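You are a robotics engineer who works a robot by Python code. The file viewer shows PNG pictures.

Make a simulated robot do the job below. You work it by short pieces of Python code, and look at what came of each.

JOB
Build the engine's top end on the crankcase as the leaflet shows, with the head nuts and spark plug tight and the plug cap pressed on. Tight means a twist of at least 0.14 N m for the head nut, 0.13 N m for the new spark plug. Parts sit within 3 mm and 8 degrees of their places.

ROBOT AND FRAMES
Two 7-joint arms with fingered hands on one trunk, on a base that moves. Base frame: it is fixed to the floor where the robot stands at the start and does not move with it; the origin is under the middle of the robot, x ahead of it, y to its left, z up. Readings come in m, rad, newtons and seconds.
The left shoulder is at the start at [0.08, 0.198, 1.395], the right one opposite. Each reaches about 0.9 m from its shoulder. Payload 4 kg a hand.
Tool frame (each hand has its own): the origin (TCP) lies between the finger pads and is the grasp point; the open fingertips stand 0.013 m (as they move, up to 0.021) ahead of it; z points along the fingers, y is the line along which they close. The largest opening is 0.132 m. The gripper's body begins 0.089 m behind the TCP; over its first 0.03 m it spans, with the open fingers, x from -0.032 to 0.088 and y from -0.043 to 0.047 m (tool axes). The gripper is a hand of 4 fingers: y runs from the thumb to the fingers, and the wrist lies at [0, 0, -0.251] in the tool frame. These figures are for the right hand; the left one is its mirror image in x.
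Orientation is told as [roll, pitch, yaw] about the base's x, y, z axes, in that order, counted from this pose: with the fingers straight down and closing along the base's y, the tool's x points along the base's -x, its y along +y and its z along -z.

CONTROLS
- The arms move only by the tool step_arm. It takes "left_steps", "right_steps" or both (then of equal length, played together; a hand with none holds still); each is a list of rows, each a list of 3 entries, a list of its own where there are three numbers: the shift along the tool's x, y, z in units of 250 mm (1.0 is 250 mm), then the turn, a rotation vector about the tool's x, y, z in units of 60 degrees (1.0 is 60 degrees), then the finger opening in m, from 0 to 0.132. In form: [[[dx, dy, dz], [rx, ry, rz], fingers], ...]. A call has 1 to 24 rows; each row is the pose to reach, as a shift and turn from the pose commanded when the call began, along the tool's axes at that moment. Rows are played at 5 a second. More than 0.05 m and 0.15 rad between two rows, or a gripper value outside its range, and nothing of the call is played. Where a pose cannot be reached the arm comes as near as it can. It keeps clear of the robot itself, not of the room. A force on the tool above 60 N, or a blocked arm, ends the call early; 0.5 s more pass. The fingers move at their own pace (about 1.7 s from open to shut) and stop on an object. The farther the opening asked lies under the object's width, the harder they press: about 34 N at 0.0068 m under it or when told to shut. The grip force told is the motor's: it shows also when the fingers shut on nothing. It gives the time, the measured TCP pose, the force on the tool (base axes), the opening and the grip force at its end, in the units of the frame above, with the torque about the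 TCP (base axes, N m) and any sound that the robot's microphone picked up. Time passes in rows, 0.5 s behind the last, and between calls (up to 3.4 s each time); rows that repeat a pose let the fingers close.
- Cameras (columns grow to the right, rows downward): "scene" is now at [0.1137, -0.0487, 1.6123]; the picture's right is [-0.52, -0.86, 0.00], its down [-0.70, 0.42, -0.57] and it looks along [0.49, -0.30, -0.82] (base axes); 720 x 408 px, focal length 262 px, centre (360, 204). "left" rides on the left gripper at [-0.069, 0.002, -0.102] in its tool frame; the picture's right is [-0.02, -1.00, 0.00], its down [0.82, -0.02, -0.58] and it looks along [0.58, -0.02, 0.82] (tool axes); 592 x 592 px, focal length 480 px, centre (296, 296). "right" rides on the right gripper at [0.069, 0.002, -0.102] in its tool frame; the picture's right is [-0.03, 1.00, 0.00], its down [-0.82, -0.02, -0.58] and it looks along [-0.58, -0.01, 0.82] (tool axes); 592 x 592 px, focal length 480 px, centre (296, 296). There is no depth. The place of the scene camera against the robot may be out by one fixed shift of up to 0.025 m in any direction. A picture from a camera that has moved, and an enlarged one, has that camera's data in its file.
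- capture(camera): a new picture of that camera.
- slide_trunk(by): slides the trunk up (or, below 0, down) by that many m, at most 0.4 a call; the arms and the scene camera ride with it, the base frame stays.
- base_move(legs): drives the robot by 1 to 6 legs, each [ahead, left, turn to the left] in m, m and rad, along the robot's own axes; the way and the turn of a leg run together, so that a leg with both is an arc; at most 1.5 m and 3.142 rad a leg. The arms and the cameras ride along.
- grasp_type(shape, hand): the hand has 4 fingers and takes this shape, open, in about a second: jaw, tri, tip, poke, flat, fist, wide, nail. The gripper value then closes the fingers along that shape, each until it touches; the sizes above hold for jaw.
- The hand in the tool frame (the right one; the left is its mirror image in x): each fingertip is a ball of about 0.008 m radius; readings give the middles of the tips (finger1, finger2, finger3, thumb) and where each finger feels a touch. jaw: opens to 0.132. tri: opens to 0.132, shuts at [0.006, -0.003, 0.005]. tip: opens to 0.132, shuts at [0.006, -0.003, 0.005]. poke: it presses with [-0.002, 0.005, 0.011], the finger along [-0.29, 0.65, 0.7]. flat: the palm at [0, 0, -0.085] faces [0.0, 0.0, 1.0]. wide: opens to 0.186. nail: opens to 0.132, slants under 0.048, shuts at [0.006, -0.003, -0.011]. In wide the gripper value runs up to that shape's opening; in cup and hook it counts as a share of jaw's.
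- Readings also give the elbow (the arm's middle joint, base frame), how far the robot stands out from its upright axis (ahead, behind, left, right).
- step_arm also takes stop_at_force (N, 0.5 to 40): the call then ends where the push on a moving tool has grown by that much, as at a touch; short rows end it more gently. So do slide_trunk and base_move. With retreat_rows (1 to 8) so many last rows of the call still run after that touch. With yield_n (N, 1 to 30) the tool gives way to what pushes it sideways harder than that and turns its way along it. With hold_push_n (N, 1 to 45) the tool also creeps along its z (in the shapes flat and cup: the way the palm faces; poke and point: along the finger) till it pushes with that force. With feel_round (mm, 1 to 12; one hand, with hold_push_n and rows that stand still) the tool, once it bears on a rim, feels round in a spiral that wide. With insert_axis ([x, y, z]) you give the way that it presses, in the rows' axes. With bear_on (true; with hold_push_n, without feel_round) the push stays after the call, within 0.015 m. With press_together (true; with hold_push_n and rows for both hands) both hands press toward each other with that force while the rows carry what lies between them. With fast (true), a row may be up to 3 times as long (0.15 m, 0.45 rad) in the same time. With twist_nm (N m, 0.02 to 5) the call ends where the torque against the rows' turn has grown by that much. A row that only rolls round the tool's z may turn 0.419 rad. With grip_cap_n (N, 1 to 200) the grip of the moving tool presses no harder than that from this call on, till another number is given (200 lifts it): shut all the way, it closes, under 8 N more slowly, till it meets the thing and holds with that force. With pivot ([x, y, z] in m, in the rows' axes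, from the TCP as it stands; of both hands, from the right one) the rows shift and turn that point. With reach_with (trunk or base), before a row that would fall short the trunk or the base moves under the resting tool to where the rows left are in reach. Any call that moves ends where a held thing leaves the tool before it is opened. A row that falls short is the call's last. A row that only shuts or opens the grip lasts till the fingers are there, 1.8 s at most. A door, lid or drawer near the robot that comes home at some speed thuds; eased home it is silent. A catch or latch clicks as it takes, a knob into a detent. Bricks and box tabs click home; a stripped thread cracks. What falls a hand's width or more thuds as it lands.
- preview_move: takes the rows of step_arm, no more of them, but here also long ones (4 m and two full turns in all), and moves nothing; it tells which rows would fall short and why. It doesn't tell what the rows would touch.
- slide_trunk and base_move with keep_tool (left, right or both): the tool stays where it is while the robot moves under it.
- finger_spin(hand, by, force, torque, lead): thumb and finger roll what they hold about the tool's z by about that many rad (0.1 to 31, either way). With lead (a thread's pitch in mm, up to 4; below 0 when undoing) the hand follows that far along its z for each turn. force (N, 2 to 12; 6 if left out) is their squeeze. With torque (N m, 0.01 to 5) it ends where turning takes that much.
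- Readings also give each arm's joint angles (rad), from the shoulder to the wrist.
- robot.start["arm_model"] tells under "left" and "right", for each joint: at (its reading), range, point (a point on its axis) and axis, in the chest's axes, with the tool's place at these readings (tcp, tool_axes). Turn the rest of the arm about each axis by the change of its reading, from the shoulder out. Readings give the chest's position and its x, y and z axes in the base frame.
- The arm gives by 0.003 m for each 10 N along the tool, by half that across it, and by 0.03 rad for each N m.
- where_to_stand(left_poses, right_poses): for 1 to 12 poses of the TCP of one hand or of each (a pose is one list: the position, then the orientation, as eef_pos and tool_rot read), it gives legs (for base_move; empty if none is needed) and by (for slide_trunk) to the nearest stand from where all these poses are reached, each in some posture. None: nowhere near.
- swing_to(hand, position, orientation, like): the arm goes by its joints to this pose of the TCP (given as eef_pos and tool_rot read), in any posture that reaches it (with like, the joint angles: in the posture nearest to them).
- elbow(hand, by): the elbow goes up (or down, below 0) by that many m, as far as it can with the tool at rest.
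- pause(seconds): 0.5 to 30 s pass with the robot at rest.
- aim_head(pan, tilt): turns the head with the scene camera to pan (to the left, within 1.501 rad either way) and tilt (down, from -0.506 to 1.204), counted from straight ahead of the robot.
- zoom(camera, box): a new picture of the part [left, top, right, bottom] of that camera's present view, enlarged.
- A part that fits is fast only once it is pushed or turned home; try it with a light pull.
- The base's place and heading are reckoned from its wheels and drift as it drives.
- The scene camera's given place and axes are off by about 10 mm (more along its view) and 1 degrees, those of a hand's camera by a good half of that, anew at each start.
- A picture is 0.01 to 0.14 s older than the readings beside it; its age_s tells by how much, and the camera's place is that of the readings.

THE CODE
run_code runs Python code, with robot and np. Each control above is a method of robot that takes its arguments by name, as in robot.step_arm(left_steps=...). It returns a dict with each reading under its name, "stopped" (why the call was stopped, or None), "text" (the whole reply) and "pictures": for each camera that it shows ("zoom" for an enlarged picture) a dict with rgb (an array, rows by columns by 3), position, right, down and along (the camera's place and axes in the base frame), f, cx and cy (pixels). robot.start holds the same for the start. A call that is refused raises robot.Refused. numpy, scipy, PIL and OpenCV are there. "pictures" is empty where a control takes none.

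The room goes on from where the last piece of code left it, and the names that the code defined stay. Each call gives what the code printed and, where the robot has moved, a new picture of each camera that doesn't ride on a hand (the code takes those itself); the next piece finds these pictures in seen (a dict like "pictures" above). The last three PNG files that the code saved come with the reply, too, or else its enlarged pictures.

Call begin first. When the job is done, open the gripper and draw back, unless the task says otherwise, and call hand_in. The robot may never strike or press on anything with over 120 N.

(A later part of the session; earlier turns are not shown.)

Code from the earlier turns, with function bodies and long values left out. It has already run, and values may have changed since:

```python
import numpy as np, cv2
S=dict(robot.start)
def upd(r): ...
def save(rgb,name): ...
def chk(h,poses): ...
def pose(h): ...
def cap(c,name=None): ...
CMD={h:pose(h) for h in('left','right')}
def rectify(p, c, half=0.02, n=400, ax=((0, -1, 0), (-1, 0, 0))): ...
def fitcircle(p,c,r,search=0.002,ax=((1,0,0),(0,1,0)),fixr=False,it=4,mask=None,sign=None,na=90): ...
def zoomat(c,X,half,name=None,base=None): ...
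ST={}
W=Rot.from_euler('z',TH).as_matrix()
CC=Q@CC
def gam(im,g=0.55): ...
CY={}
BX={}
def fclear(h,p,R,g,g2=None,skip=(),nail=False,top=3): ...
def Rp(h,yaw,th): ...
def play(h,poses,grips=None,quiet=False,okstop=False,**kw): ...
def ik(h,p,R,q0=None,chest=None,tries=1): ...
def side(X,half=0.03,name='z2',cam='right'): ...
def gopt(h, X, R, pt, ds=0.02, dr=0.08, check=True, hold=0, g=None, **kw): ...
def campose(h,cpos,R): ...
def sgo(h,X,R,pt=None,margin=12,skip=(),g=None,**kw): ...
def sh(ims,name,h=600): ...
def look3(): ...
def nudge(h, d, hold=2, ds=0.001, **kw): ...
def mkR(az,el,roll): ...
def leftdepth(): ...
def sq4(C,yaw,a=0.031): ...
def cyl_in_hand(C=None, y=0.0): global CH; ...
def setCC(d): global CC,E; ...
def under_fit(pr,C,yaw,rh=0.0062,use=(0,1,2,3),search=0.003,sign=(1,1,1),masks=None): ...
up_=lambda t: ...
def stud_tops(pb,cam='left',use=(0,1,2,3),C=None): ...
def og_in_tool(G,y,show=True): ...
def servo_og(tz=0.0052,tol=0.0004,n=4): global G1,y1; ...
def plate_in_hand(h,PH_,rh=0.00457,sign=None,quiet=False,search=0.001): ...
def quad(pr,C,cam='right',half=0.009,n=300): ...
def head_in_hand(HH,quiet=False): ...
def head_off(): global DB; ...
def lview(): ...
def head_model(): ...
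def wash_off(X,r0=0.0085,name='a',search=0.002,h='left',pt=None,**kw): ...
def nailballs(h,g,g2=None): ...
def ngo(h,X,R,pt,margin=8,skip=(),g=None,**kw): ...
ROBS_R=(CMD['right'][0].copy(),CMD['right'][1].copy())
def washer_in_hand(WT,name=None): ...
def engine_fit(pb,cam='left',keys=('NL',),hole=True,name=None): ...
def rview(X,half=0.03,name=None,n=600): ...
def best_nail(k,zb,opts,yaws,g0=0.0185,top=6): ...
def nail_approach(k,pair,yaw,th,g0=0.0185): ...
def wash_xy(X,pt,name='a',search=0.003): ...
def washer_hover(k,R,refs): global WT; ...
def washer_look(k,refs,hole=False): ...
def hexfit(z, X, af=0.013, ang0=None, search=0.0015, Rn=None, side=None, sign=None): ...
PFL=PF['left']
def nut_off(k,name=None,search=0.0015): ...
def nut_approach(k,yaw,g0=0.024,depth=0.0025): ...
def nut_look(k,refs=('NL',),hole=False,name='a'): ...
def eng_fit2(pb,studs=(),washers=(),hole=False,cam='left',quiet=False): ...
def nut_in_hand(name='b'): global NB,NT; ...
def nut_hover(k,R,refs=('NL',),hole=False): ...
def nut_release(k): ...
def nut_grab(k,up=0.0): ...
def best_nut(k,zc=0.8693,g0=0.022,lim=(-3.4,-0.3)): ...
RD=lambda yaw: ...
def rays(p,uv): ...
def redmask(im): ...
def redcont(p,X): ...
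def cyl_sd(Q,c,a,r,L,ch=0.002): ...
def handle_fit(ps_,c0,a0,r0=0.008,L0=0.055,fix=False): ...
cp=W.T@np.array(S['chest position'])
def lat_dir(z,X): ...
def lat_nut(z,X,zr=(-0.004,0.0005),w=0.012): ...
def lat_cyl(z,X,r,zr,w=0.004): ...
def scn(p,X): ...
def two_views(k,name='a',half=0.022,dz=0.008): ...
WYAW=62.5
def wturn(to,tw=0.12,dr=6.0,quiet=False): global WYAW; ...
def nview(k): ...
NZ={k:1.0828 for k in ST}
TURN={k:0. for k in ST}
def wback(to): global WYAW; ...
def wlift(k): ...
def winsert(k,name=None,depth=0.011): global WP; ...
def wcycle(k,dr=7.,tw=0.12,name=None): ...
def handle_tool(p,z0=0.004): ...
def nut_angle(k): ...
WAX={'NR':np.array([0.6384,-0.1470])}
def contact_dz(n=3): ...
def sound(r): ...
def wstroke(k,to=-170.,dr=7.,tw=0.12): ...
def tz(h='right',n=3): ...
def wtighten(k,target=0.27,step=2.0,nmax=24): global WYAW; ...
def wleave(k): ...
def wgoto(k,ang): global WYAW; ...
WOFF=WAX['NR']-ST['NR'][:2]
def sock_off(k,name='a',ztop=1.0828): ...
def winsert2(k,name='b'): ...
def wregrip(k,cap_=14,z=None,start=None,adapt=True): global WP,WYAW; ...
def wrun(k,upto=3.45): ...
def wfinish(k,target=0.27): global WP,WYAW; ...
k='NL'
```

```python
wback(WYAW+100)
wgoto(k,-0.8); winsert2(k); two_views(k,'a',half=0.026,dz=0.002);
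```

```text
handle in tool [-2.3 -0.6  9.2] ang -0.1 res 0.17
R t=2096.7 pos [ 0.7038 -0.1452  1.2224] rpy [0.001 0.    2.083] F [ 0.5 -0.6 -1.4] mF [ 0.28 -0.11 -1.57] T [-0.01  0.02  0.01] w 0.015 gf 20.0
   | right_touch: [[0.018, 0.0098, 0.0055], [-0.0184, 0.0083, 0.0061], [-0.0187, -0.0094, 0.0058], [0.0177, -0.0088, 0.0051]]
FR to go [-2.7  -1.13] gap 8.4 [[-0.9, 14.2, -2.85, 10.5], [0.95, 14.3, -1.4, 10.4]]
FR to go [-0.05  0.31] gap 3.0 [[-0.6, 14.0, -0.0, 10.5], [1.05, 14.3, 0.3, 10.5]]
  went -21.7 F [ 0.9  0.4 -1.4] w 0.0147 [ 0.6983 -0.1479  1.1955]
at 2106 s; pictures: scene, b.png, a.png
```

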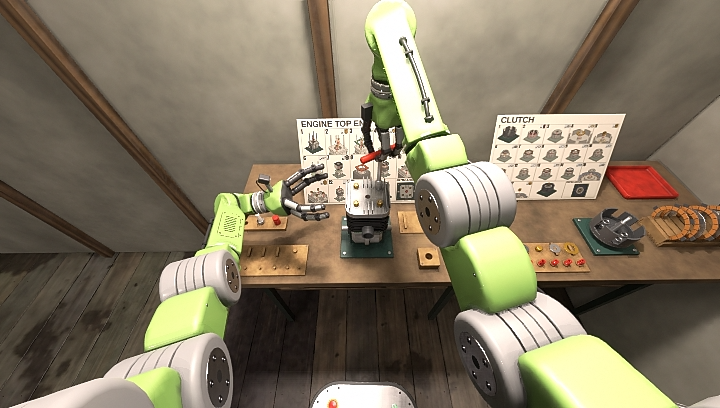

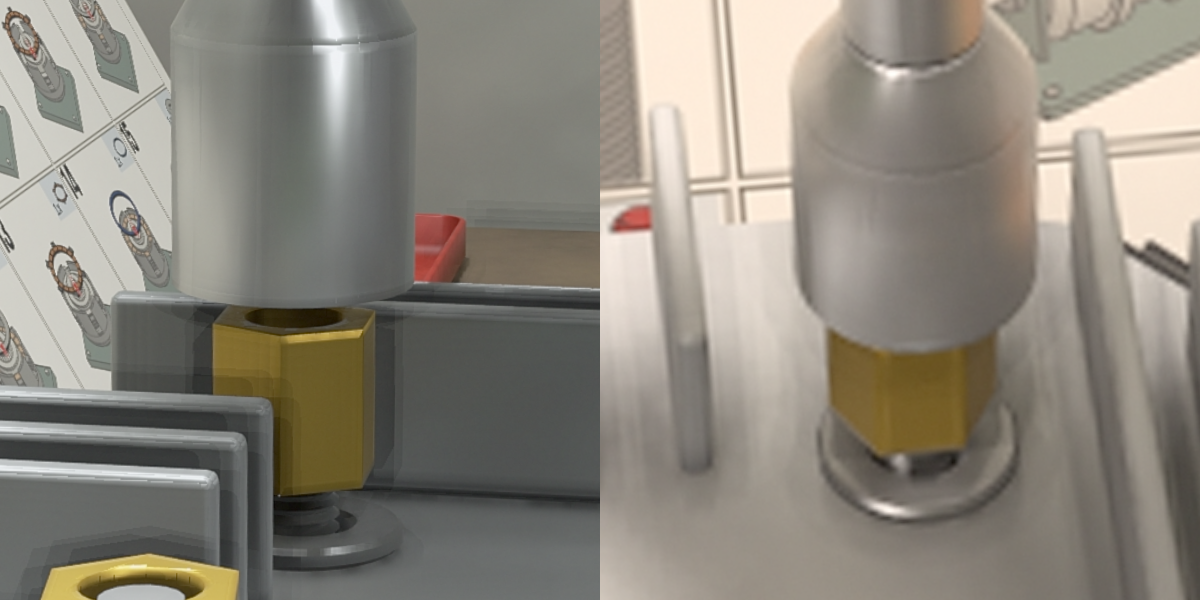

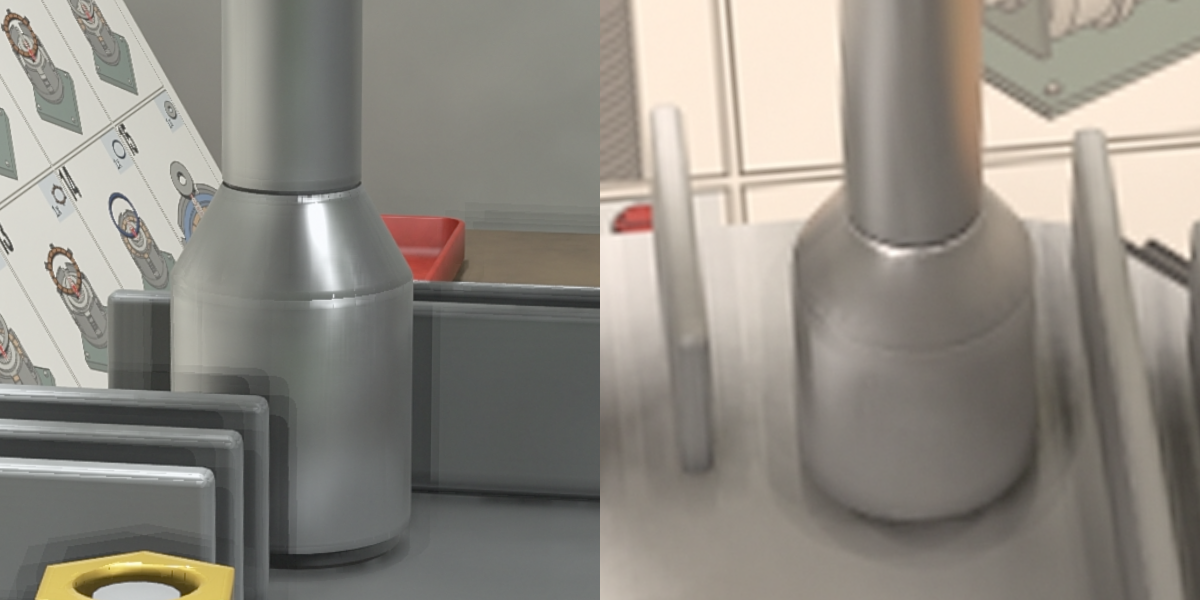

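```python
WAX[k]=ST[k][:2]+np.array([0.0011,-0.0003]); TURN[k]=-4.5
wrun(k,upto=3.75)
t=wfinish(k)
```

```text
handle in tool [-1.1 -0.8 10. ] ang -0.0 res 0.10
yaw -170.0 F [ 0.4  1.1 -0.3] T [ 0.03 -0.08  0.02]  []
FR turns 0.79 w 0.0126 []
handle in tool [-2.4  0.1 11.1] ang 0.5 res 0.12
yaw -170.0 F [-0.8  0.7  1.7] T [ 0.07  0.02 -0.03]  []
FR turns 1.29 w 0.0121 []
handle in tool [-1.8  0.3 10.7] ang -1.4 res 0.11
yaw -170.0 F [-0.7 -0.2  0.4] T [ 0.02 -0.01  0.01]  []
FR turns 1.79 w 0.0136 []
handle in tool [-2.7  0.3 10.5] ang 0.4 res 0.07
yaw -170.0 F [-0.5  0.1  0. ] T [0.01 0.04 0.01]  []
FR turns 2.29 w 0.0136 []
handle in tool [-1.6  0.7 10.9] ang 0.5 res 0.12
yaw -170.0 F [-0.8  1.6  2.3] T [0.02 0.05 0.07]  []
FR turns 2.79 w 0.0109 []
handle in tool [-0.8  0.4 10.3] ang 0.5 res 0.12
yaw -170.0 F [-0.5  0.8 -0.3] T [ 0.05 -0.07  0.05]  []
FR turns 3.29 w 0.0117 []
handle in tool [-1.5 -0.1 11.6] ang 1.4 res 0.11
yaw -155.4 F [1.5 1.  0. ] T [ 0.07 -0.16  0.04]  []
FR turns 3.75 w 0.0123 []
handle in tool [-3.  -0.4 11. ] ang 1.0 res 0.10
FR 3.78:0.07 3.82:0.13 3.83:0.13 3.85:0.17 3.87:0.15 3.88:0.14 3.90:0.18 3.92:0.17 3.93:0.19 3.95:0.22 3.96:0.24 3.97:0.23 3.98:0.25 3.98:0.24 3.99:0.25 4.00:0.27 4.01:0.26 4.02:0.29 F [-1.   2.5 -1.9] T [0.11 0.13 0.26]
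at 2247 s; pictures: scene
```

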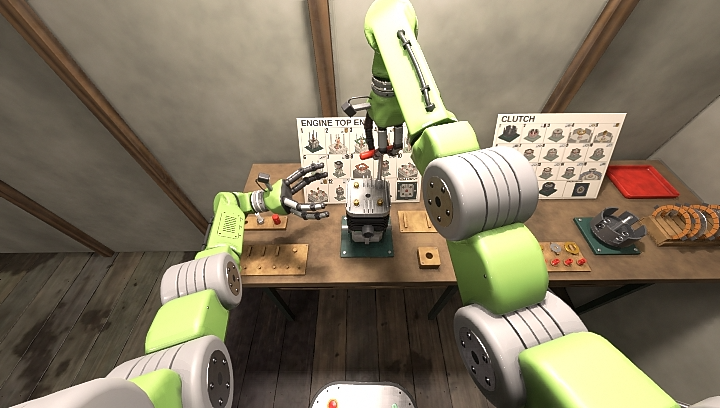

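```python
wturn(WYAW+7,tw=None,dr=1.5,quiet=True); nudge('right',[0,0,-0.002],hold=1,quiet=True)
play('right',[CMD['right']]*2,0.03,quiet=True); nudge('right',[0,0,-0.001],hold=2,quiet=True)
play('right',[CMD['right']]*3,0.0,grip_cap_n=16,quiet=True); dz=contact_dz(3); print(CMD['right'][0])
assert abs(dz)<0.0022
ZREST=CMD['right'][0][2]; WL=0.1314+(ZREST-1.1954)
r=nudge('right',[0,0,0.0272],ds=0.002,hold=1,stop_at_force=6); assert not r['stopped']
NZ['FR']=1.078; two_views('FR','c',half=0.026,dz=0.002)
NZ['NR']=1.0783; a=nut_angle('NR')
```

```text
handle below ball centres by 1.45 mm w 0.0112
[ 0.6989 -0.1482  1.1941]
R t=2257.2 pos [ 0.6988 -0.1486  1.2246] rpy [ 0.001  0.001 -1.126] F [ 0.5  0.3 -1. ]  T [0.   0.   0.03] w 0.0111 gf 15.7
   | right_touch: [[0.0179, 0.0113, 0.0063], [-0.0183, 0.0099, 0.0069], [-0.0191, -0.0081, 0.0054], [0.0184, -0.0079, 0.0061]]
NR angle 46.5 sc 38 [ 1.6 -0.4  0. ]
at 2257 s; pictures: scene, c.png
```

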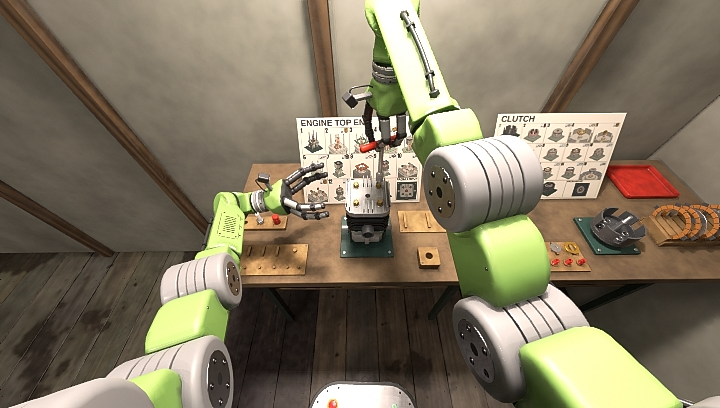

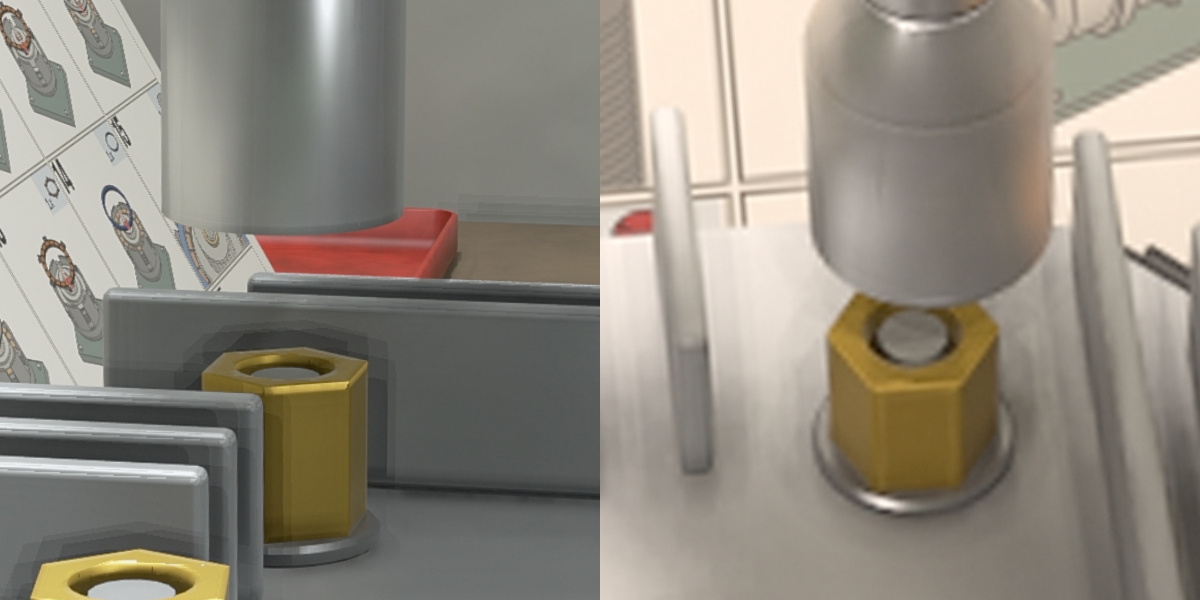

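```python
k='NR'; ZUP=1.2226
def wgoto(k,ang,base=120):
    global WYAW
    h=handle_tool(cap('right'),0.005); to=ang+np.degrees(h[3])+base; p0=CMD['right'][0].copy(); p1=np.r_[ST[k][:2]+WOFF,ZUP]
    n=int(max(np.ceil(abs(to-WYAW)/8),np.linalg.norm(p1-p0)/0.015)); ps_=[(p0+(p1-p0)*t,RD(WYAW+(to-WYAW)*t)) for t in np.linspace(0,1,n+1)[1:]]
    chk('right',ps_); play('right',ps_+[ps_[-1]]*2,None); WYAW=to
WL=0.1314; wgoto(k,45.3,-60)
_w=S['right_gripper_width']; print(_w)
for i in range(5):
    d,tip=sock_off(k,'b',ztop=NZ[k]); assert np.linalg.norm(d)<0.0045
    g=1.0 if np.linalg.norm(d)>0.0015 else 0.7
    nudge('right',[g*d[0],g*d[1],0.003-tip],ds=0.0015,hold=3,quiet=True)
    if abs(tip-0.003)<0.0005 and np.linalg.norm(d)<0.00055: break
r=nudge('right',[0,0,-0.006],ds=0.0005,hold=1,stop_at_force=3); assert not r['stopped']
r=nudge('right',[0,0,1.1975-CMD['right'][0][2]],ds=0.001,hold=2,stop_at_force=3); WP=CMD['right'][0].copy()
two_views(k,'a',half=0.026,dz=0.002)
play('right',[CMD['right']]*2,0.0,grip_cap_n=20,quiet=True)
t=wtighten(k,target=0.25,step=1.5,nmax=12)
```

```text
handle in tool [-0.6  1.   9.4] ang 0.8 res 0.17
R t=2259.2 pos [ 0.6382 -0.1462  1.2256] rpy [ 0.004  0.004 -0.242] F [ 0.2 -0.5 -1.5] mF [-0.3   0.15 -1.95] T [-0.01 -0.02 -0.01] w 0.0111 gf 15.7
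   | right_touch: [[0.0181, 0.0104, 0.0057], [-0.0178, 0.0098, 0.0058], [-0.0183, -0.0086, 0.0064], [0.018, -0.0067, 0.0063]]
0.0111
NR to go [-1.4 -2. ] gap 12.9 [[-1.65, 14.1, -1.25, 10.6], [0.05, 14.1, -2.15, 10.4]]
NR to go [-0.69  0.23] gap 3.0 [[-1.5, 14.2, -0.7, 10.5], [0.15, 14.3, 0.15, 10.4]]
NR to go [-0.25 -0.02] gap 3.0 [[-1.25, 14.3, -0.25, 10.5], [0.2, 14.2, -0.05, 10.5]]
R t=2265.8 pos [ 0.6367 -0.1495  1.2081] rpy [ 0.004  0.003 -0.243] F [-0.8  0.1 -1. ]  T [ 0.03 -0.   -0.01] w 0.0112 gf 15.9
   | right_touch: [[0.0189, 0.0111, 0.0066], [-0.0182, 0.0101, 0.0064], [-0.0191, -0.0079, 0.0055], [0.0184, -0.0062, 0.0058]]
R t=2268.4 pos [ 0.6372 -0.1485  1.1983] rpy [ 0.004  0.003 -0.243] F [ 0.1  0.  -1.6] mF [ 0.    0.26 -1.75] T [ 0.   -0.02 -0.04] w 0.0112 gf 15.8
   | right_touch: [[0.0186, 0.0109, 0.0066], [-0.0178, 0.0102, 0.0046], [-0.0192, -0.0082, 0.0056], [0.0179, -0.0067, 0.0061]]
NR -15:-0.010 -17:0.060 -18:0.120 -20:0.177 -21:0.267 F [ 0.6  1.4 -1.6] T [0.03 0.07 0.27] w 0.0113
at 2274 s; pictures: scene, b.png, a.png
```

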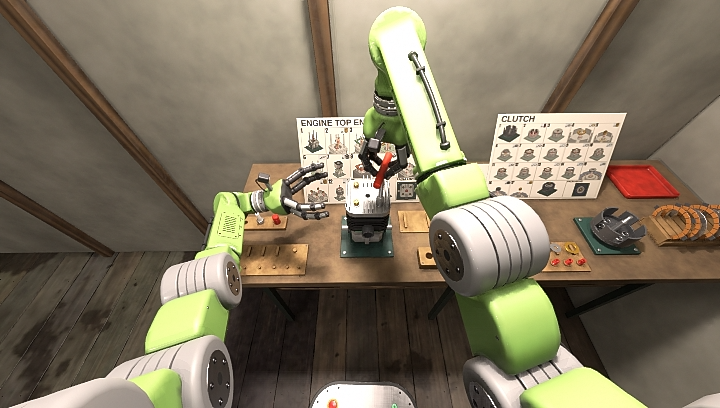

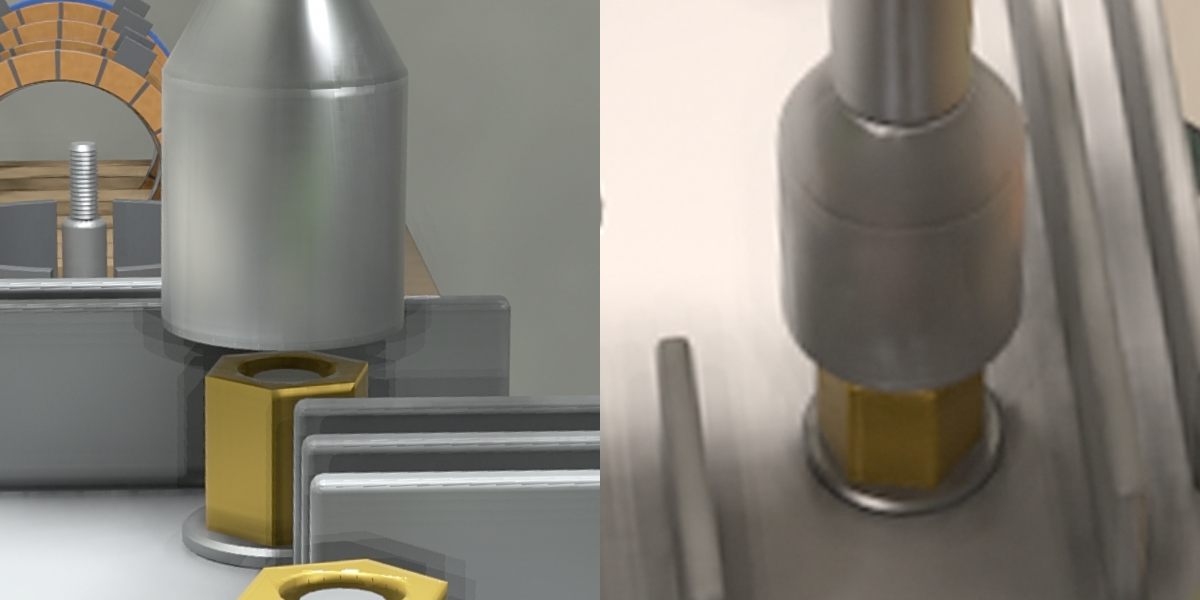

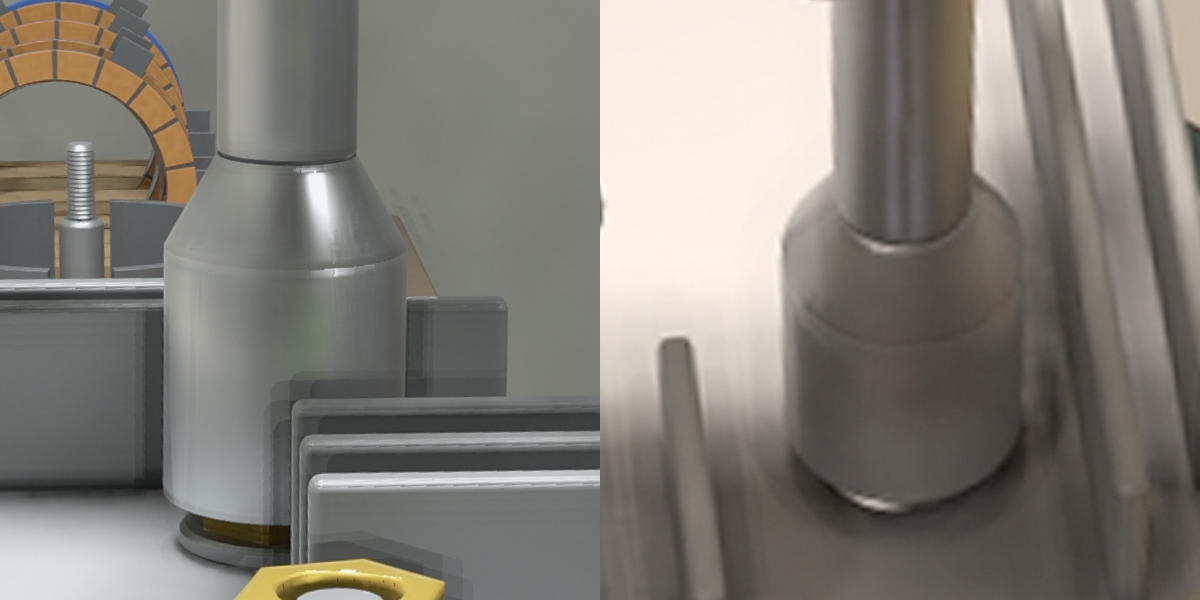

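```python
wturn(WYAW+6,tw=None,dr=1.5,quiet=True)
tipw=np.r_[WAX['NR']-WP[:2],0]; tipt=RD(WYAW).T@tipw; print('tip in tool',tipt*1e3)
r=nudge('right',[0,0,ZUP-CMD['right'][0][2]],ds=0.002,hold=0,stop_at_force=6); assert not r['stopped']
gopt('right',np.array([0.67,-0.26,1.222]),RD(-60),np.zeros(3),ds=0.02,dr=0.12)
gopt('right',np.array([0.65,-0.285,1.12]),RD(-90),np.zeros(3),ds=0.02,dr=0.12)
HOLE=np.array([0.5772,-0.3057]); tw_=(RD(-90)@tipt)[:2]
gopt('right',np.r_[HOLE-tw_,1.05],RD(-90),np.zeros(3),ds=0.02)
gopt('right',np.r_[HOLE-tw_,1.028],RD(-90),np.zeros(3),ds=0.005,hold=2,stop_at_force=3); WYAW=-90
def hview(name='a',z=0.885,half=0.03):
    ps_=cap('scene'); X=scn(ps_,np.r_[HOLE,z]); zz=zoomat('scene',X,half*1.3,None,ps_); d=X-zz['position']; d/=np.linalg.norm(d); e1=lat_dir(zz,X); print('view dir',d.round(3),e1.round(3))
    im=gam(rectify(zz,X,half,600,(e1,np.cross(d,e1))),0.7); save(im,name+'.png'); return im
hview();
```

```text
tip in tool [-1.4837  2.3369  0.    ]
R t=2278.2 pos [ 0.6359 -0.1487  1.2248] rpy [ 0.003 -0.001 -0.269] F [ 0.2  0.7 -0.8]  T [-0.02 -0.01 -0.01] w 0.0114 gf 19.6
   | right_touch: [[0.0186, 0.01, 0.0059], [-0.0179, 0.0096, 0.0047], [-0.0174, -0.0087, 0.0061], [0.0184, -0.0079, 0.0062]]
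R t=2280.7 pos [ 0.6701 -0.259   1.2224] rpy [ 0.002  0.    -1.046] F [ 0.2 -0.1 -0.8]  T [0.01 0.03 0.03] w 0.0114 gf 19.8
   | right_touch: [[0.0178, 0.0103, 0.0061], [-0.0178, 0.0105, 0.0054], [-0.0173, -0.0088, 0.0061], [0.018, -0.0076, 0.0059]]
R t=2282.3 pos [ 0.6498 -0.286   1.1188] rpy [-0.005  0.001 -1.572] F [-0.4  1.1 -1.6]  T [-0.03 -0.02 -0.01] w 0.0114 gf 20.2
   | right_touch: [[0.018, 0.0101, 0.0062], [-0.0182, 0.0097, 0.0049], [-0.0183, -0.008, 0.0055], [0.0185, -0.0073, 0.0064]]
R t=2284.1 pos [ 0.5755 -0.3022  1.05  ] rpy [-0.003 -0.001 -1.568] F [ 0.1 -0.1 -1. ]  T [-0.02  0.05  0.01] w 0.0113 gf 19.6
   | right_touch: [[0.0181, 0.0099, 0.0062], [-0.0179, 0.0103, 0.0055], [-0.0175, -0.0077, 0.0054], [0.0183, -0.007, 0.0052]]
R t=2285.7 pos [ 0.574  -0.306   1.0287] rpy [ 0.     0.    -1.568] F [ 0.2  0.1 -0.7] mF [-0.08  0.01 -1.12] T [-0.01  0.02  0.  ] w 0.0113 gf 19.9
   | right_touch: [[0.0181, 0.0102, 0.0062], [-0.018, 0.0099, 0.0049], [-0.0181, -0.0076, 0.0057], [0.0184, -0.0062, 0.0064]]
view dir [ 0.428 -0.263 -0.865] [-0.523 -0.852  0.   ]
at 2286 s; pictures: scene, a.png
```

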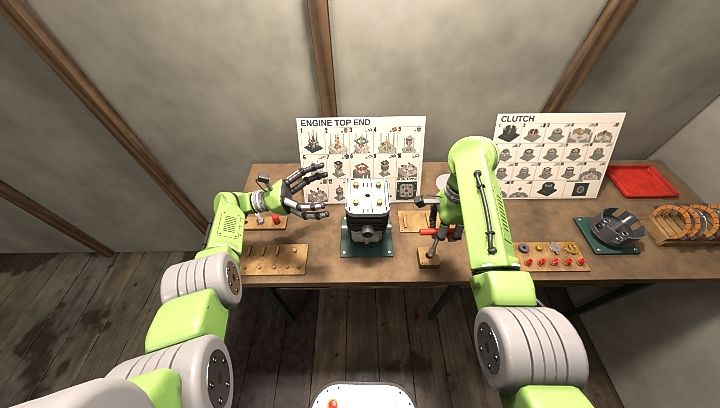

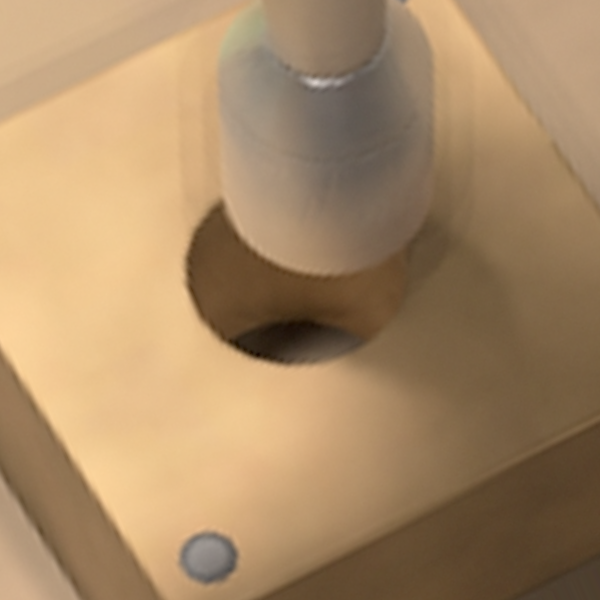

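```python
nudge('right',[0.0019,0.0023,-0.0145],ds=0.002,hold=3,stop_at_force=3); hview();
```

```text
R t=2288.1 pos [ 0.5777 -0.3039  1.0133] rpy [ 0.001  0.    -1.569] F [ 0.2  0.1 -1.2] mF [-0.08  0.21 -1.61] T [ 0.04 -0.01  0.  ] w 0.0113 gf 20.0
   | right_touch: [[0.0177, 0.01, 0.0064], [-0.0187, 0.0102, 0.0043], [-0.0178, -0.0083, 0.0061], [0.0178, -0.0078, 0.0068]]
view dir [ 0.428 -0.263 -0.864] [-0.523 -0.852  0.   ]
at 2288 s; pictures: scene, a.png
```

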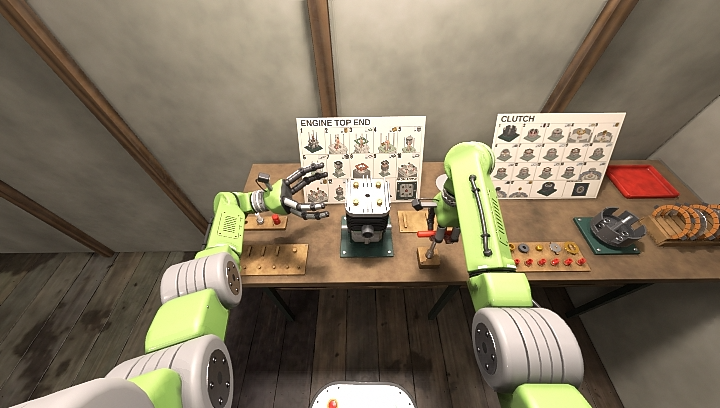

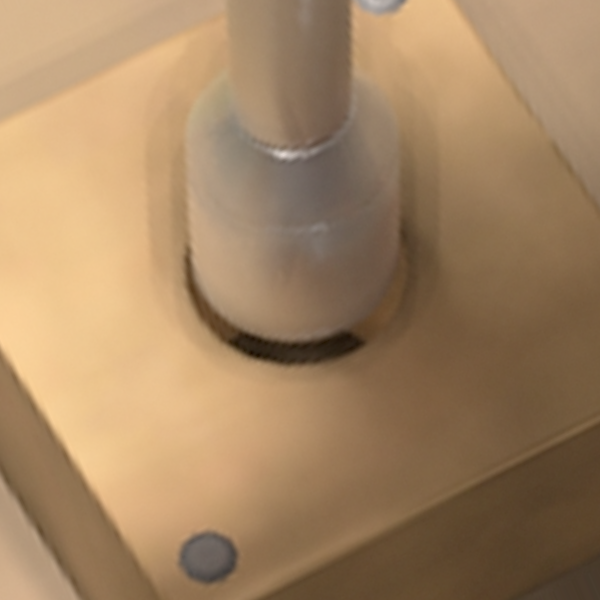

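```python
nudge('right',[-0.0002,-0.0003,0],hold=2,quiet=True)
r=nudge('right',[0,0,-0.007],ds=0.0005,hold=1,stop_at_force=3)
if not r['stopped']:
    r=nudge('right',[0,0,-0.023],ds=0.0015,hold=1,stop_at_force=3)
    if not r['stopped']: r=nudge('right',[0,0,-0.006],ds=0.0005,hold=1,stop_at_force=2.5)
print(CMD['right'][0]); hview();
```

```text
R t=2292.0 pos [ 0.5763 -0.3045  1.0071] rpy [ 0.001  0.002 -1.568] F [ 0.1  0.4 -0.7]  T [ 0.   -0.01  0.01] w 0.0113 gf 19.8
   | right_touch: [[0.0178, 0.0104, 0.0057], [-0.0172, 0.0104, 0.0055], [-0.0184, -0.0084, 0.0062], [0.0179, -0.0072, 0.006]]
R t=2295.6 pos [ 0.5766 -0.3036  0.9839] rpy [ 0.002 -0.002 -1.57 ] F [-0.1  0.1 -2.2]  T [ 0.01 -0.01 -0.01] w 0.0113 gf 19.7
   | right_touch: [[0.0184, 0.0108, 0.0063], [-0.018, 0.0098, 0.0051], [-0.0179, -0.0083, 0.0061], [0.0182, -0.007, 0.0054]]
   (cmd reset; err 0.0051 0.004)
R t=2297.9 pos [ 0.5782 -0.3035  0.9821] rpy [ 0.002 -0.003 -1.57 ] F [ 0.1  0.4 -0.7]  T [-0.03  0.02  0.01] w 0.0113 gf 19.6
   | right_touch: [[0.018, 0.0097, 0.0057], [-0.0172, 0.0096, 0.0047], [-0.0183, -0.0077, 0.0067], [0.018, -0.0082, 0.0059]] | stopped in row 9 (right hand): the force on the tool changed by as much as was asked; the commanded pose now lies on the row's line, as far along as the tool got
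[ 0.5782 -0.3035  0.9821]
view dir [ 0.428 -0.263 -0.864] [-0.523 -0.852  0.   ]
at 2298 s; pictures: scene, a.png
```

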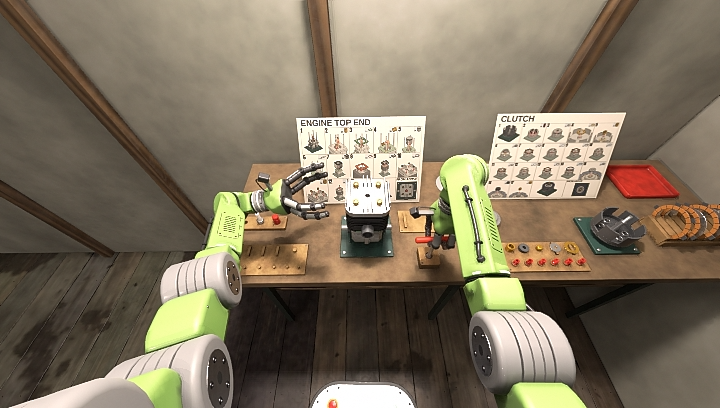

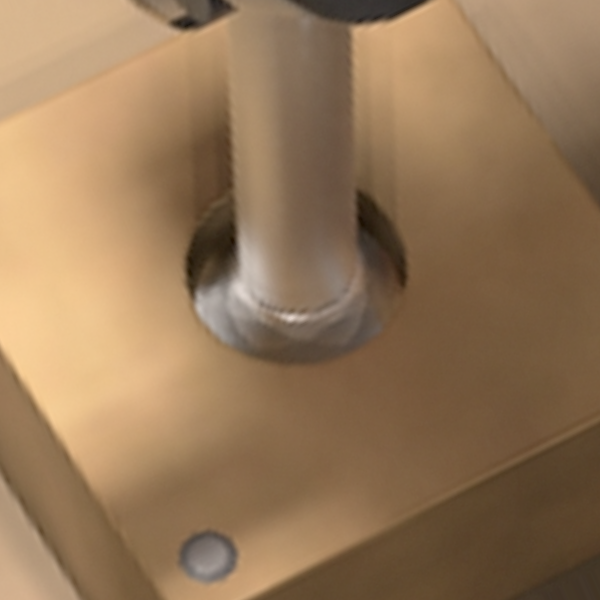

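```python
play('right',[CMD['right']]*3,0.06)
nudge('right',[0,0,0.05],ds=0.01,hold=1)
pw6=cap('right'); print(handle_fit([pw6],np.array([0.577,-0.305,0.974]),np.array([0,1.,0]),r0=0.0089,fix=True)[0])
BX['wrench']=([0.568,-0.368,0.8],[0.586,-0.243,0.985])
gopt('right',np.array([0.64,-0.30,1.10]),RD(-30),np.zeros(3),ds=0.02,dr=0.12)
for k in ST: CY['nut'+k]=(ST[k][0],ST[k][1],0.0075,0.8,1.079)
# left hand: side view of the rack
sgo('left',np.array([0.64,0.10,1.12]),mkR(-85,25,180),margin=10)
sgo('left',np.array([0.62,0.20,1.08]),Rp('left',np.radians(-60),np.radians(35)),margin=10)
R=Rp('left',-0.75,np.radians(45))
sgo('left',np.array([0.67,0.25,1.0]),R,margin=10,hold=2)
pp1=cap('left','b'); z=zoomat('left',np.array([0.7215,0.22,0.89]),0.055,'a',pp1)
```

```text
R t=2299.9 pos [ 0.5777 -0.3036  0.9819] rpy [ 0.004 -0.003 -1.57 ] F [ 0.2  0.  -0.1] mF [ 0.08 -0.01  0.31] T [-0.01  0.03 -0.02] w 0.06 gf 0.2
R t=2301.5 pos [ 0.5764 -0.3051  1.0321] rpy [ 0.004 -0.003 -1.57 ] F [ 0.  -0.1 -0.2]  T [-0.02 -0.   -0.01] w 0.06 gf 0.1
handle [ 0.5784 -0.308   0.9721] [0.001 0.999 0.033] r 8.90 L 55.00 res 0.12
[ 0.5784 -0.308   0.9721]
R t=2303.7 pos [ 0.6403 -0.3004  1.1009] rpy [-0.001  0.003 -0.524] F [-0.8  0.  -0.9]  T [ 0.03 -0.03 -0.02] w 0.06 gf 0.0
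L t=2305.4 pos [0.6387 0.0993 1.1216] rpy [-0.007 -1.133 -1.468] F [0.3 0.1 0. ]  T [ 0.01 -0.03  0.  ] w 0.1212 gf 0.1
L t=2307.2 pos [0.6205 0.2001 1.0785] rpy [ 0.002 -0.611 -1.054] F [-0.2  0.7 -0.5]  T [0.01 0.   0.02] w 0.1212 gf 0.1
L t=2308.7 pos [0.6687 0.2491 1.0004] rpy [-0.004 -0.79  -0.751] F [-0.7 -0.1  0.7] mF [ 0.48  0.34 -0.54] T [ 0.03 -0.   -0.01] w 0.1212 gf 0.0
at 2309 s; pictures: scene, b.png, a.png
```

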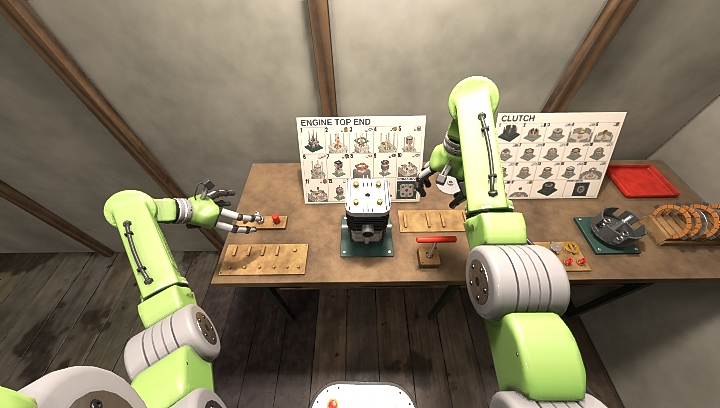

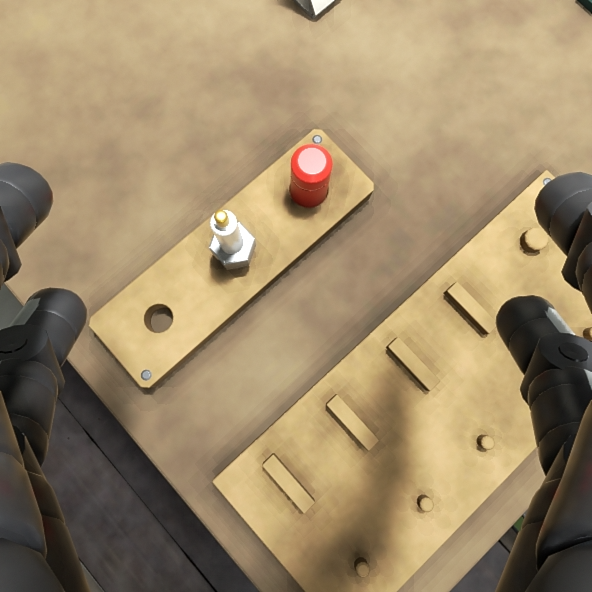

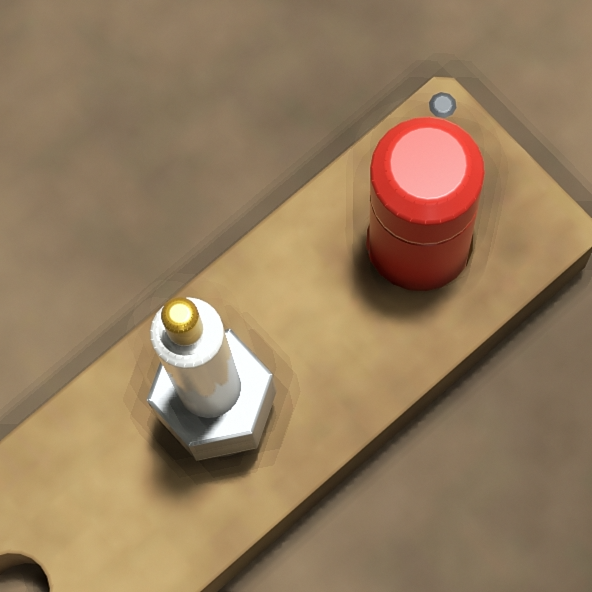

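```python
for az,el in ((-60,5),(-50,10),(-45,15),(-70,5)):
    R=mkR(az,el,180); a=np.radians(az); cpos=np.array([0.7215,0.225,0.895])-0.19*np.array([np.cos(a),np.sin(a),0])+[0,0,0.11]; p,_=campose('left',cpos,R)
    e,q=ik('left',p,R); print(az,el,p.round(3),'%.3f'%e,q.round(2),fclear('left',p,R,0.12,top=2))
az,el=-60,5; R=mkR(az,el,180); a=np.radians(az); cpos=np.array([0.7215,0.225,0.895])-0.19*np.array([np.cos(a),np.sin(a),0])+[0,0,0.11]; p,_=campose('left',cpos,R)
sgo('left',p+[0,0,0.05],R,margin=10); sgo('left',p,R,margin=10,hold=2)
pp2=cap('left','b')
def side(pic,X,half=0.04,n=800,cam='left'):
    z=zoomat(cam,X,half*1.2,None,pic); e1=lat_dir(z,X); return gam(rectify(z,X,half,n,(e1,(0,0,-1))),0.8)
sh([side(pp2,np.array([0.7215,0.2438,0.892])),side(pp2,np.array([0.7212,0.1886,0.892]))],'a',800)
```

```text
-60 5 [0.675 0.304 0.928] 0.305 [ 0.86  0.9  -0.21  0.33  1.87 -1.81 -0.02] [(38.0, 'bar1'), (38.4, 'rack')]
-50 10 [0.658 0.3   0.92 ] 0.109 [ 0.89  0.86 -0.21  0.33  1.9  -1.81 -0.04] [(29.4, 'bar1'), (31.7, 'rack')]
-45 15 [0.646 0.3   0.912] 0.000 [ 0.9   0.71 -0.05  0.36  1.88 -1.82  0.03] [(21.9, 'bar1'), (26.5, 'rack')]
-70 5 [0.689 0.311 0.928] 0.473 [ 0.84  0.95 -0.21  0.33  1.77 -1.79 -0.03] [(38.6, 'bar0'), (38.8, 'rack')]
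Traceback (most recent call last):
  File "code374", line 5, in <module>
    sgo('left',p+[0,0,0.05],R,margin=10); sgo('left',p,R,margin=10,hold=2)
    ~~~^^^^^^^^^^^^^^^^^^^^^^^^^^^^^^^^^
  File "code107", line 7, in sgo
    return gopt(h,X,R,pt,g=g,**kw)
  File "code76", line 8, in gopt
    if check: chk(h,ps_)
              ~~~^^^^^^^
  File "code9", line 7, in chk
    if 'fall short' in t: raise Short(t.split('\n')[0])
                          ^^^^^^^^^^^^^^^^^^^^^^^^^^^^^
Short: left hand would fall short: row 6, 7 (row 6: the arm is stretched; short by 0.008 m and 0.087 rad; the last pose is in reach with the trunk moved by -0.25 m; with reach_with the robot looks for a place from which the rows are in reach)
at 2309 s; pictures: scene
```

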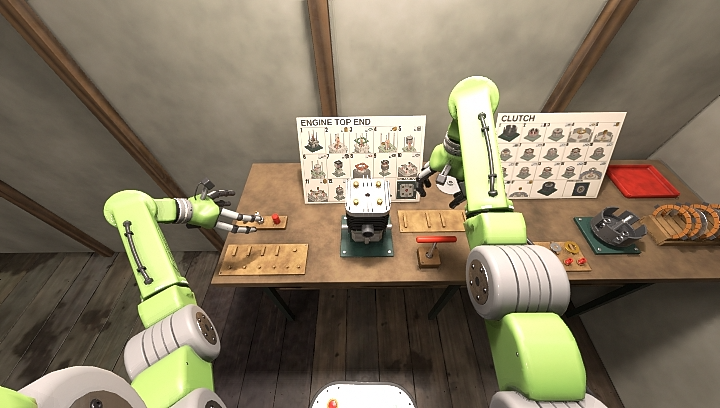

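```python
print(ROBS_R if np.shape(ROBS_R)==(3,3) else 'pose')
RO=mkR(80,30,180)
sgo('right',np.array([0.67,-0.30,1.14]),RD(60),margin=10,g=0.12,dr=0.13)
sgo('right',np.array([0.695,-0.275,1.135]),RO,margin=10,hold=1)
r=upd(robot.slide_trunk(by=-0.09,keep_tool='both')); CMD['left']=pose('left'); CMD['right']=pose('right'); print(r['stopped'],S['trunk travel left (down, up)'],pose('left')[0],pose('right')[0])
cp=W.T@np.array(S['chest position']); print(cp)
for th in (0,8,15):
    for yaw in (-45,-90,-135):
        R=Rp('left',np.radians(yaw),np.radians(th)); 
        o=[]
        for X in (np.array([0.7215,0.2438,0.903]),np.array([CC[0],CC[1],1.10]),np.array([CC[0],CC[1],1.15])):
            e,q=ik('left',X-R@PFL,R); o.append('%.3f'%e)
        print(th,yaw,o,fclear('left',np.array([0.7215,0.2438,0.903])-R@PFL,R,0.026,skip=('plugtip',),top=2))
```

```text
Traceback (most recent call last):
  File "code375", line 1, in <module>
    print(ROBS_R if np.shape(ROBS_R)==(3,3) else 'pose')
                    ~~~~~~~~^^^^^^^^
ValueError: setting an array element with a sequence. The requested array has an inhomogeneous shape after 2 dimensions. The detected shape was (2, 3) + inhomogeneous part.
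at 2309 s; pictures: none, as the robot has not moved
```

```python
RO=mkR(80,30,180)
sgo('right',np.array([0.67,-0.30,1.14]),RD(60),margin=10,g=0.12,dr=0.13)
sgo('right',np.array([0.695,-0.275,1.135]),RO,margin=10,hold=1)
r=upd(robot.slide_trunk(by=-0.09,keep_tool='both')); CMD['left']=pose('left'); CMD['right']=pose('right'); print(r['stopped'],S['trunk travel left (down, up)'],pose('left')[0],pose('right')[0])
cp=W.T@np.array(S['chest position']); print(cp)
for th in (0,8,15):
    for yaw in (-45,-90,-135):
        R=Rp('left',np.radians(yaw),np.radians(th)); 
        o=[]
        for X in (np.array([0.7215,0.2438,0.903]),np.array([CC[0],CC[1],1.10]),np.array([CC[0],CC[1],1.15])):
            e,q=ik('left',X-R@PFL,R); o.append('%.3f'%e)
        print(th,yaw,o,fclear('left',np.array([0.7215,0.2438,0.903])-R@PFL,R,0.026,skip=('plugtip',),top=2))
```

```text
R t=2311.7 pos [ 0.6686 -0.2998  1.1395] rpy [-0.     0.003  1.05 ] F [-0.2  0.3  0.3]  T [ 0.03 -0.01  0.01] w 0.1208 gf 0.1
R t=2314.4 pos [ 0.6956 -0.2749  1.1339] rpy [-0.006 -1.054  1.4  ] F [ 0.4 -0.1 -0.1]  T [ 0.03 -0.03  0.01] w 0.1208 gf 0.0
None [-0.773, 0.067] [0.6696 0.2489 1.0009] [ 0.6962 -0.2755  1.1369]
[ 0.0783 -0.0947  1.3639]
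0 -45 ['0.000', '0.000', '0.000'] [(2.8, 'captop'), (13.9, 'plughex')]
0 -90 ['0.000', '0.000', '0.000'] [(11.9, 'captop'), (13.9, 'plughex')]
0 -135 ['0.000', '0.000', '0.000'] [(1.9, 'captop'), (14.0, 'plughex')]
8 -45 ['0.000', '0.000', '0.000'] [(5.9, 'captop'), (13.6, 'plughex')]
8 -90 ['0.000', '0.000', '0.000'] [(13.6, 'plughex'), (14.0, 'captop')]
8 -135 ['0.000', '0.000', '0.000'] [(5.7, 'captop'), (13.6, 'plughex')]
15 -45 ['0.000', '0.000', '0.000'] [(9.4, 'captop'), (13.4, 'plughex')]
15 -90 ['0.000', '0.000', '0.000'] [(13.4, 'plughex'), (16.4, 'captop')]
15 -135 ['0.026', '0.000', '0.000'] [(9.2, 'captop'), (13.4, 'plughex')]
at 2318 s; pictures: scene
```

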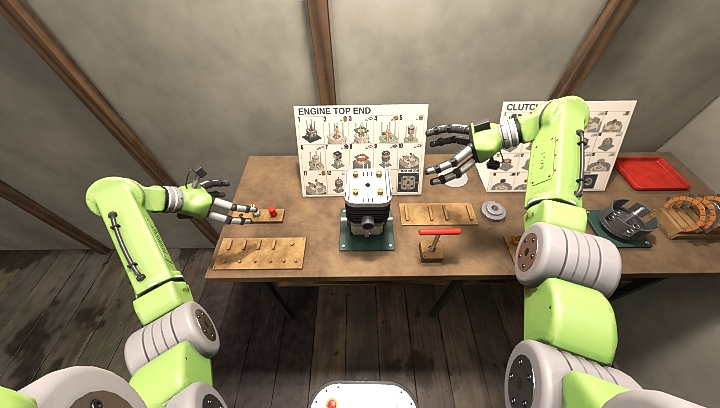

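```python
THP=np.radians(8); RPG=Rp('left',-np.pi/2,THP)
sgo('left',np.array([0.70,0.25,1.0]),RPG,PFL,margin=10,g=0.06)
sgo('left',np.array([0.7215,0.2438,0.945]),RPG,PFL,margin=8,g=0.04,hold=3)
pp2=cap('left','b')
def side(pic,X,half=0.04,n=800,cam='left'):
    z=zoomat(cam,X,half*1.2,None,pic); e1=lat_dir(z,X); return gam(rectify(z,X,half,n,(e1,(0,0,-1))),0.8)
z=zoomat('left',np.array([0.7215,0.2438,0.895]),0.03,'a',pp2)
X=np.array([0.7215,0.2438,0.9225]); 
for nm,zz,r0 in (('tip',0.9225,0.002),('cer',0.912,0.006)):
    z=zoomat('left',np.array([0.7215,0.2438,zz]),0.012,None,pp2); c,rr,e=fitcircle(z,np.array([0.7215,0.2438,zz]),r0,0.002); print(nm,c.round(4),rr,e)
X=np.array([0.7215,0.2438,0.882]); z=zoomat('left',X,0.02,None,pp2); print(hexfit(z,X,af=0.021,search=0.0024))
```

```text
L t=2320.6 pos [0.7013 0.2334 1.0083] rpy [ 0.003 -0.139 -1.57 ] F [-0.1  0.1 -0.6]  T [ 0.01 -0.02 -0.02] w 0.0605 gf 0.0
L t=2322.0 pos [0.7224 0.2266 0.9508] rpy [ 0.001 -0.139 -1.57 ] F [-0.3  0.4 -0.2] mF [ 0.41  0.22 -0.17] T [-0.   -0.03  0.02] w 0.0392 gf 0.1
tip [0.7221 0.2438 0.9225] 0.002980092758592135 3.485884917216699e-06
cer [0.7221 0.2446 0.912 ] 0.0061057308068124825 3.1620652624803156e-05
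(array([0.7224, 0.2438, 0.882 ]), np.float64(0.5180514375238658), np.float64(46.91029357910156))
at 2322 s; pictures: scene, b.png, a.png
```

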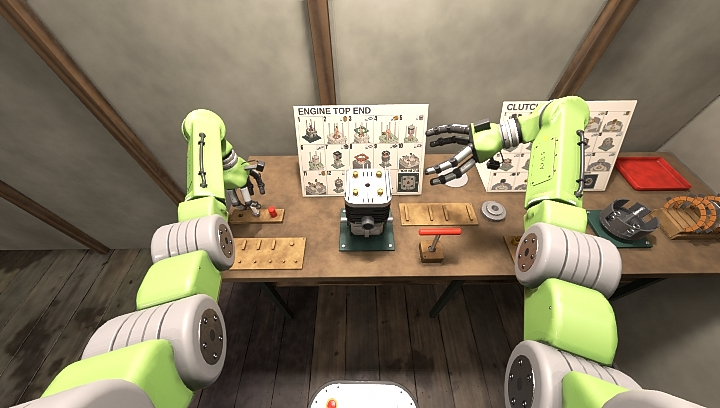

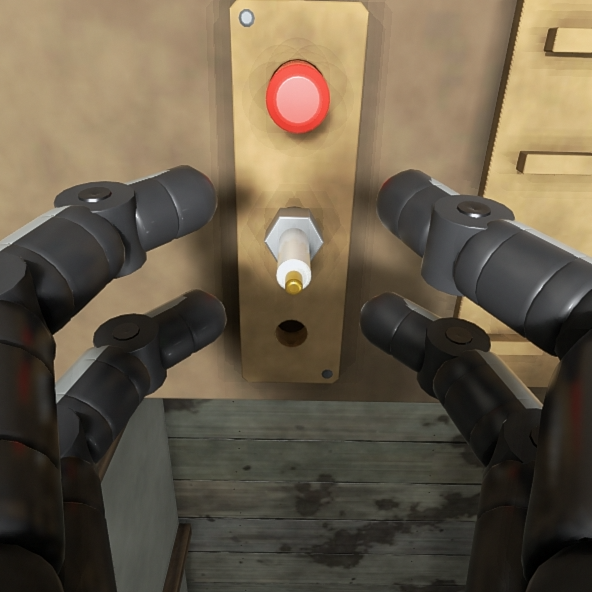

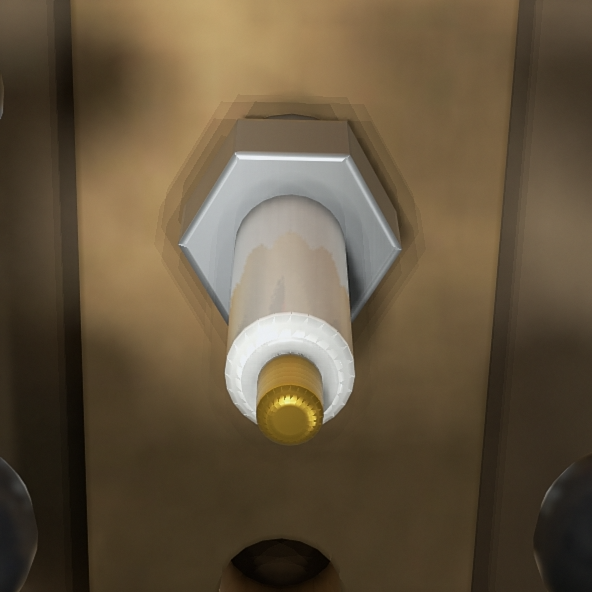

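```python
PLX=np.array([0.7222,0.2438])
def plug_meas(X2,zt,zh,ang=None,name=None,quiet=False):
    pb=cap('left'); tp,tR=pb['tool']; Xt=np.r_[X2,zt]; Xh=np.r_[X2,zh]
    z=zoomat('left',Xt,0.010,None,pb); ct,rr,e=fitcircle(z,Xt,0.003,0.002,fixr=True,sign=(0,0,1)); ct,rr,e=fitcircle(z,ct,0.003,0.0005)
    z=zoomat('left',Xh,0.022,name,pb); ch,a,s=hexfit(z,Xh,af=0.021,ang0=ang,search=0.0021); pt=tp+tR@PFL
    if not quiet: print('tip',((ct-pt)*1e3).round(1),'r %.2f'%(rr*1e3),'hex',((ch-pt)*1e3).round(1),'ang %.1f sc %.0f'%(np.degrees(a),s))
    return ct-pt,ch-pt,a
sgo('left',np.r_[PLX,0.915],RPG,PFL,margin=3,skip=('plugtip',),g=0.028,ds=0.008,hold=3)
dt,dh,a=plug_meas(PLX,0.9225,0.882,np.radians(30))
nudge('left',[dh[0],dh[1],dh[2]+0.020],ds=0.003,hold=3,stop_at_force=3)
dt,dh,a=plug_meas(PLX,0.9225,0.882,np.radians(30),'a'); cap('left','b');
```

```text
L t=2323.5 pos [0.7217 0.2263 0.9233] rpy [ 0.003 -0.14  -1.57 ] F [ 0.4 -0.6  0.1] mF [-0.16 -0.01 -0.2 ] T [-0.03 -0.02  0.  ] w 0.0266 gf 0.0
tip [1.2 1.  6.5] r 3.00 hex [  1.4   0.7 -34. ] ang 28.8 sc 47
L t=2325.3 pos [0.7214 0.2269 0.9096] rpy [ 0.003 -0.139 -1.57 ] F [-0.4 -0.2 -0.4] mF [-0.25  0.18 -0.07] T [ 0.01 -0.01 -0.03] w 0.0266 gf 0.0
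tip [-0.7  0.3 20.2] r 2.90 hex [ -0.6   0.1 -20.3] ang 29.3 sc 44
at 2325 s; pictures: scene, a.png, b.png
```

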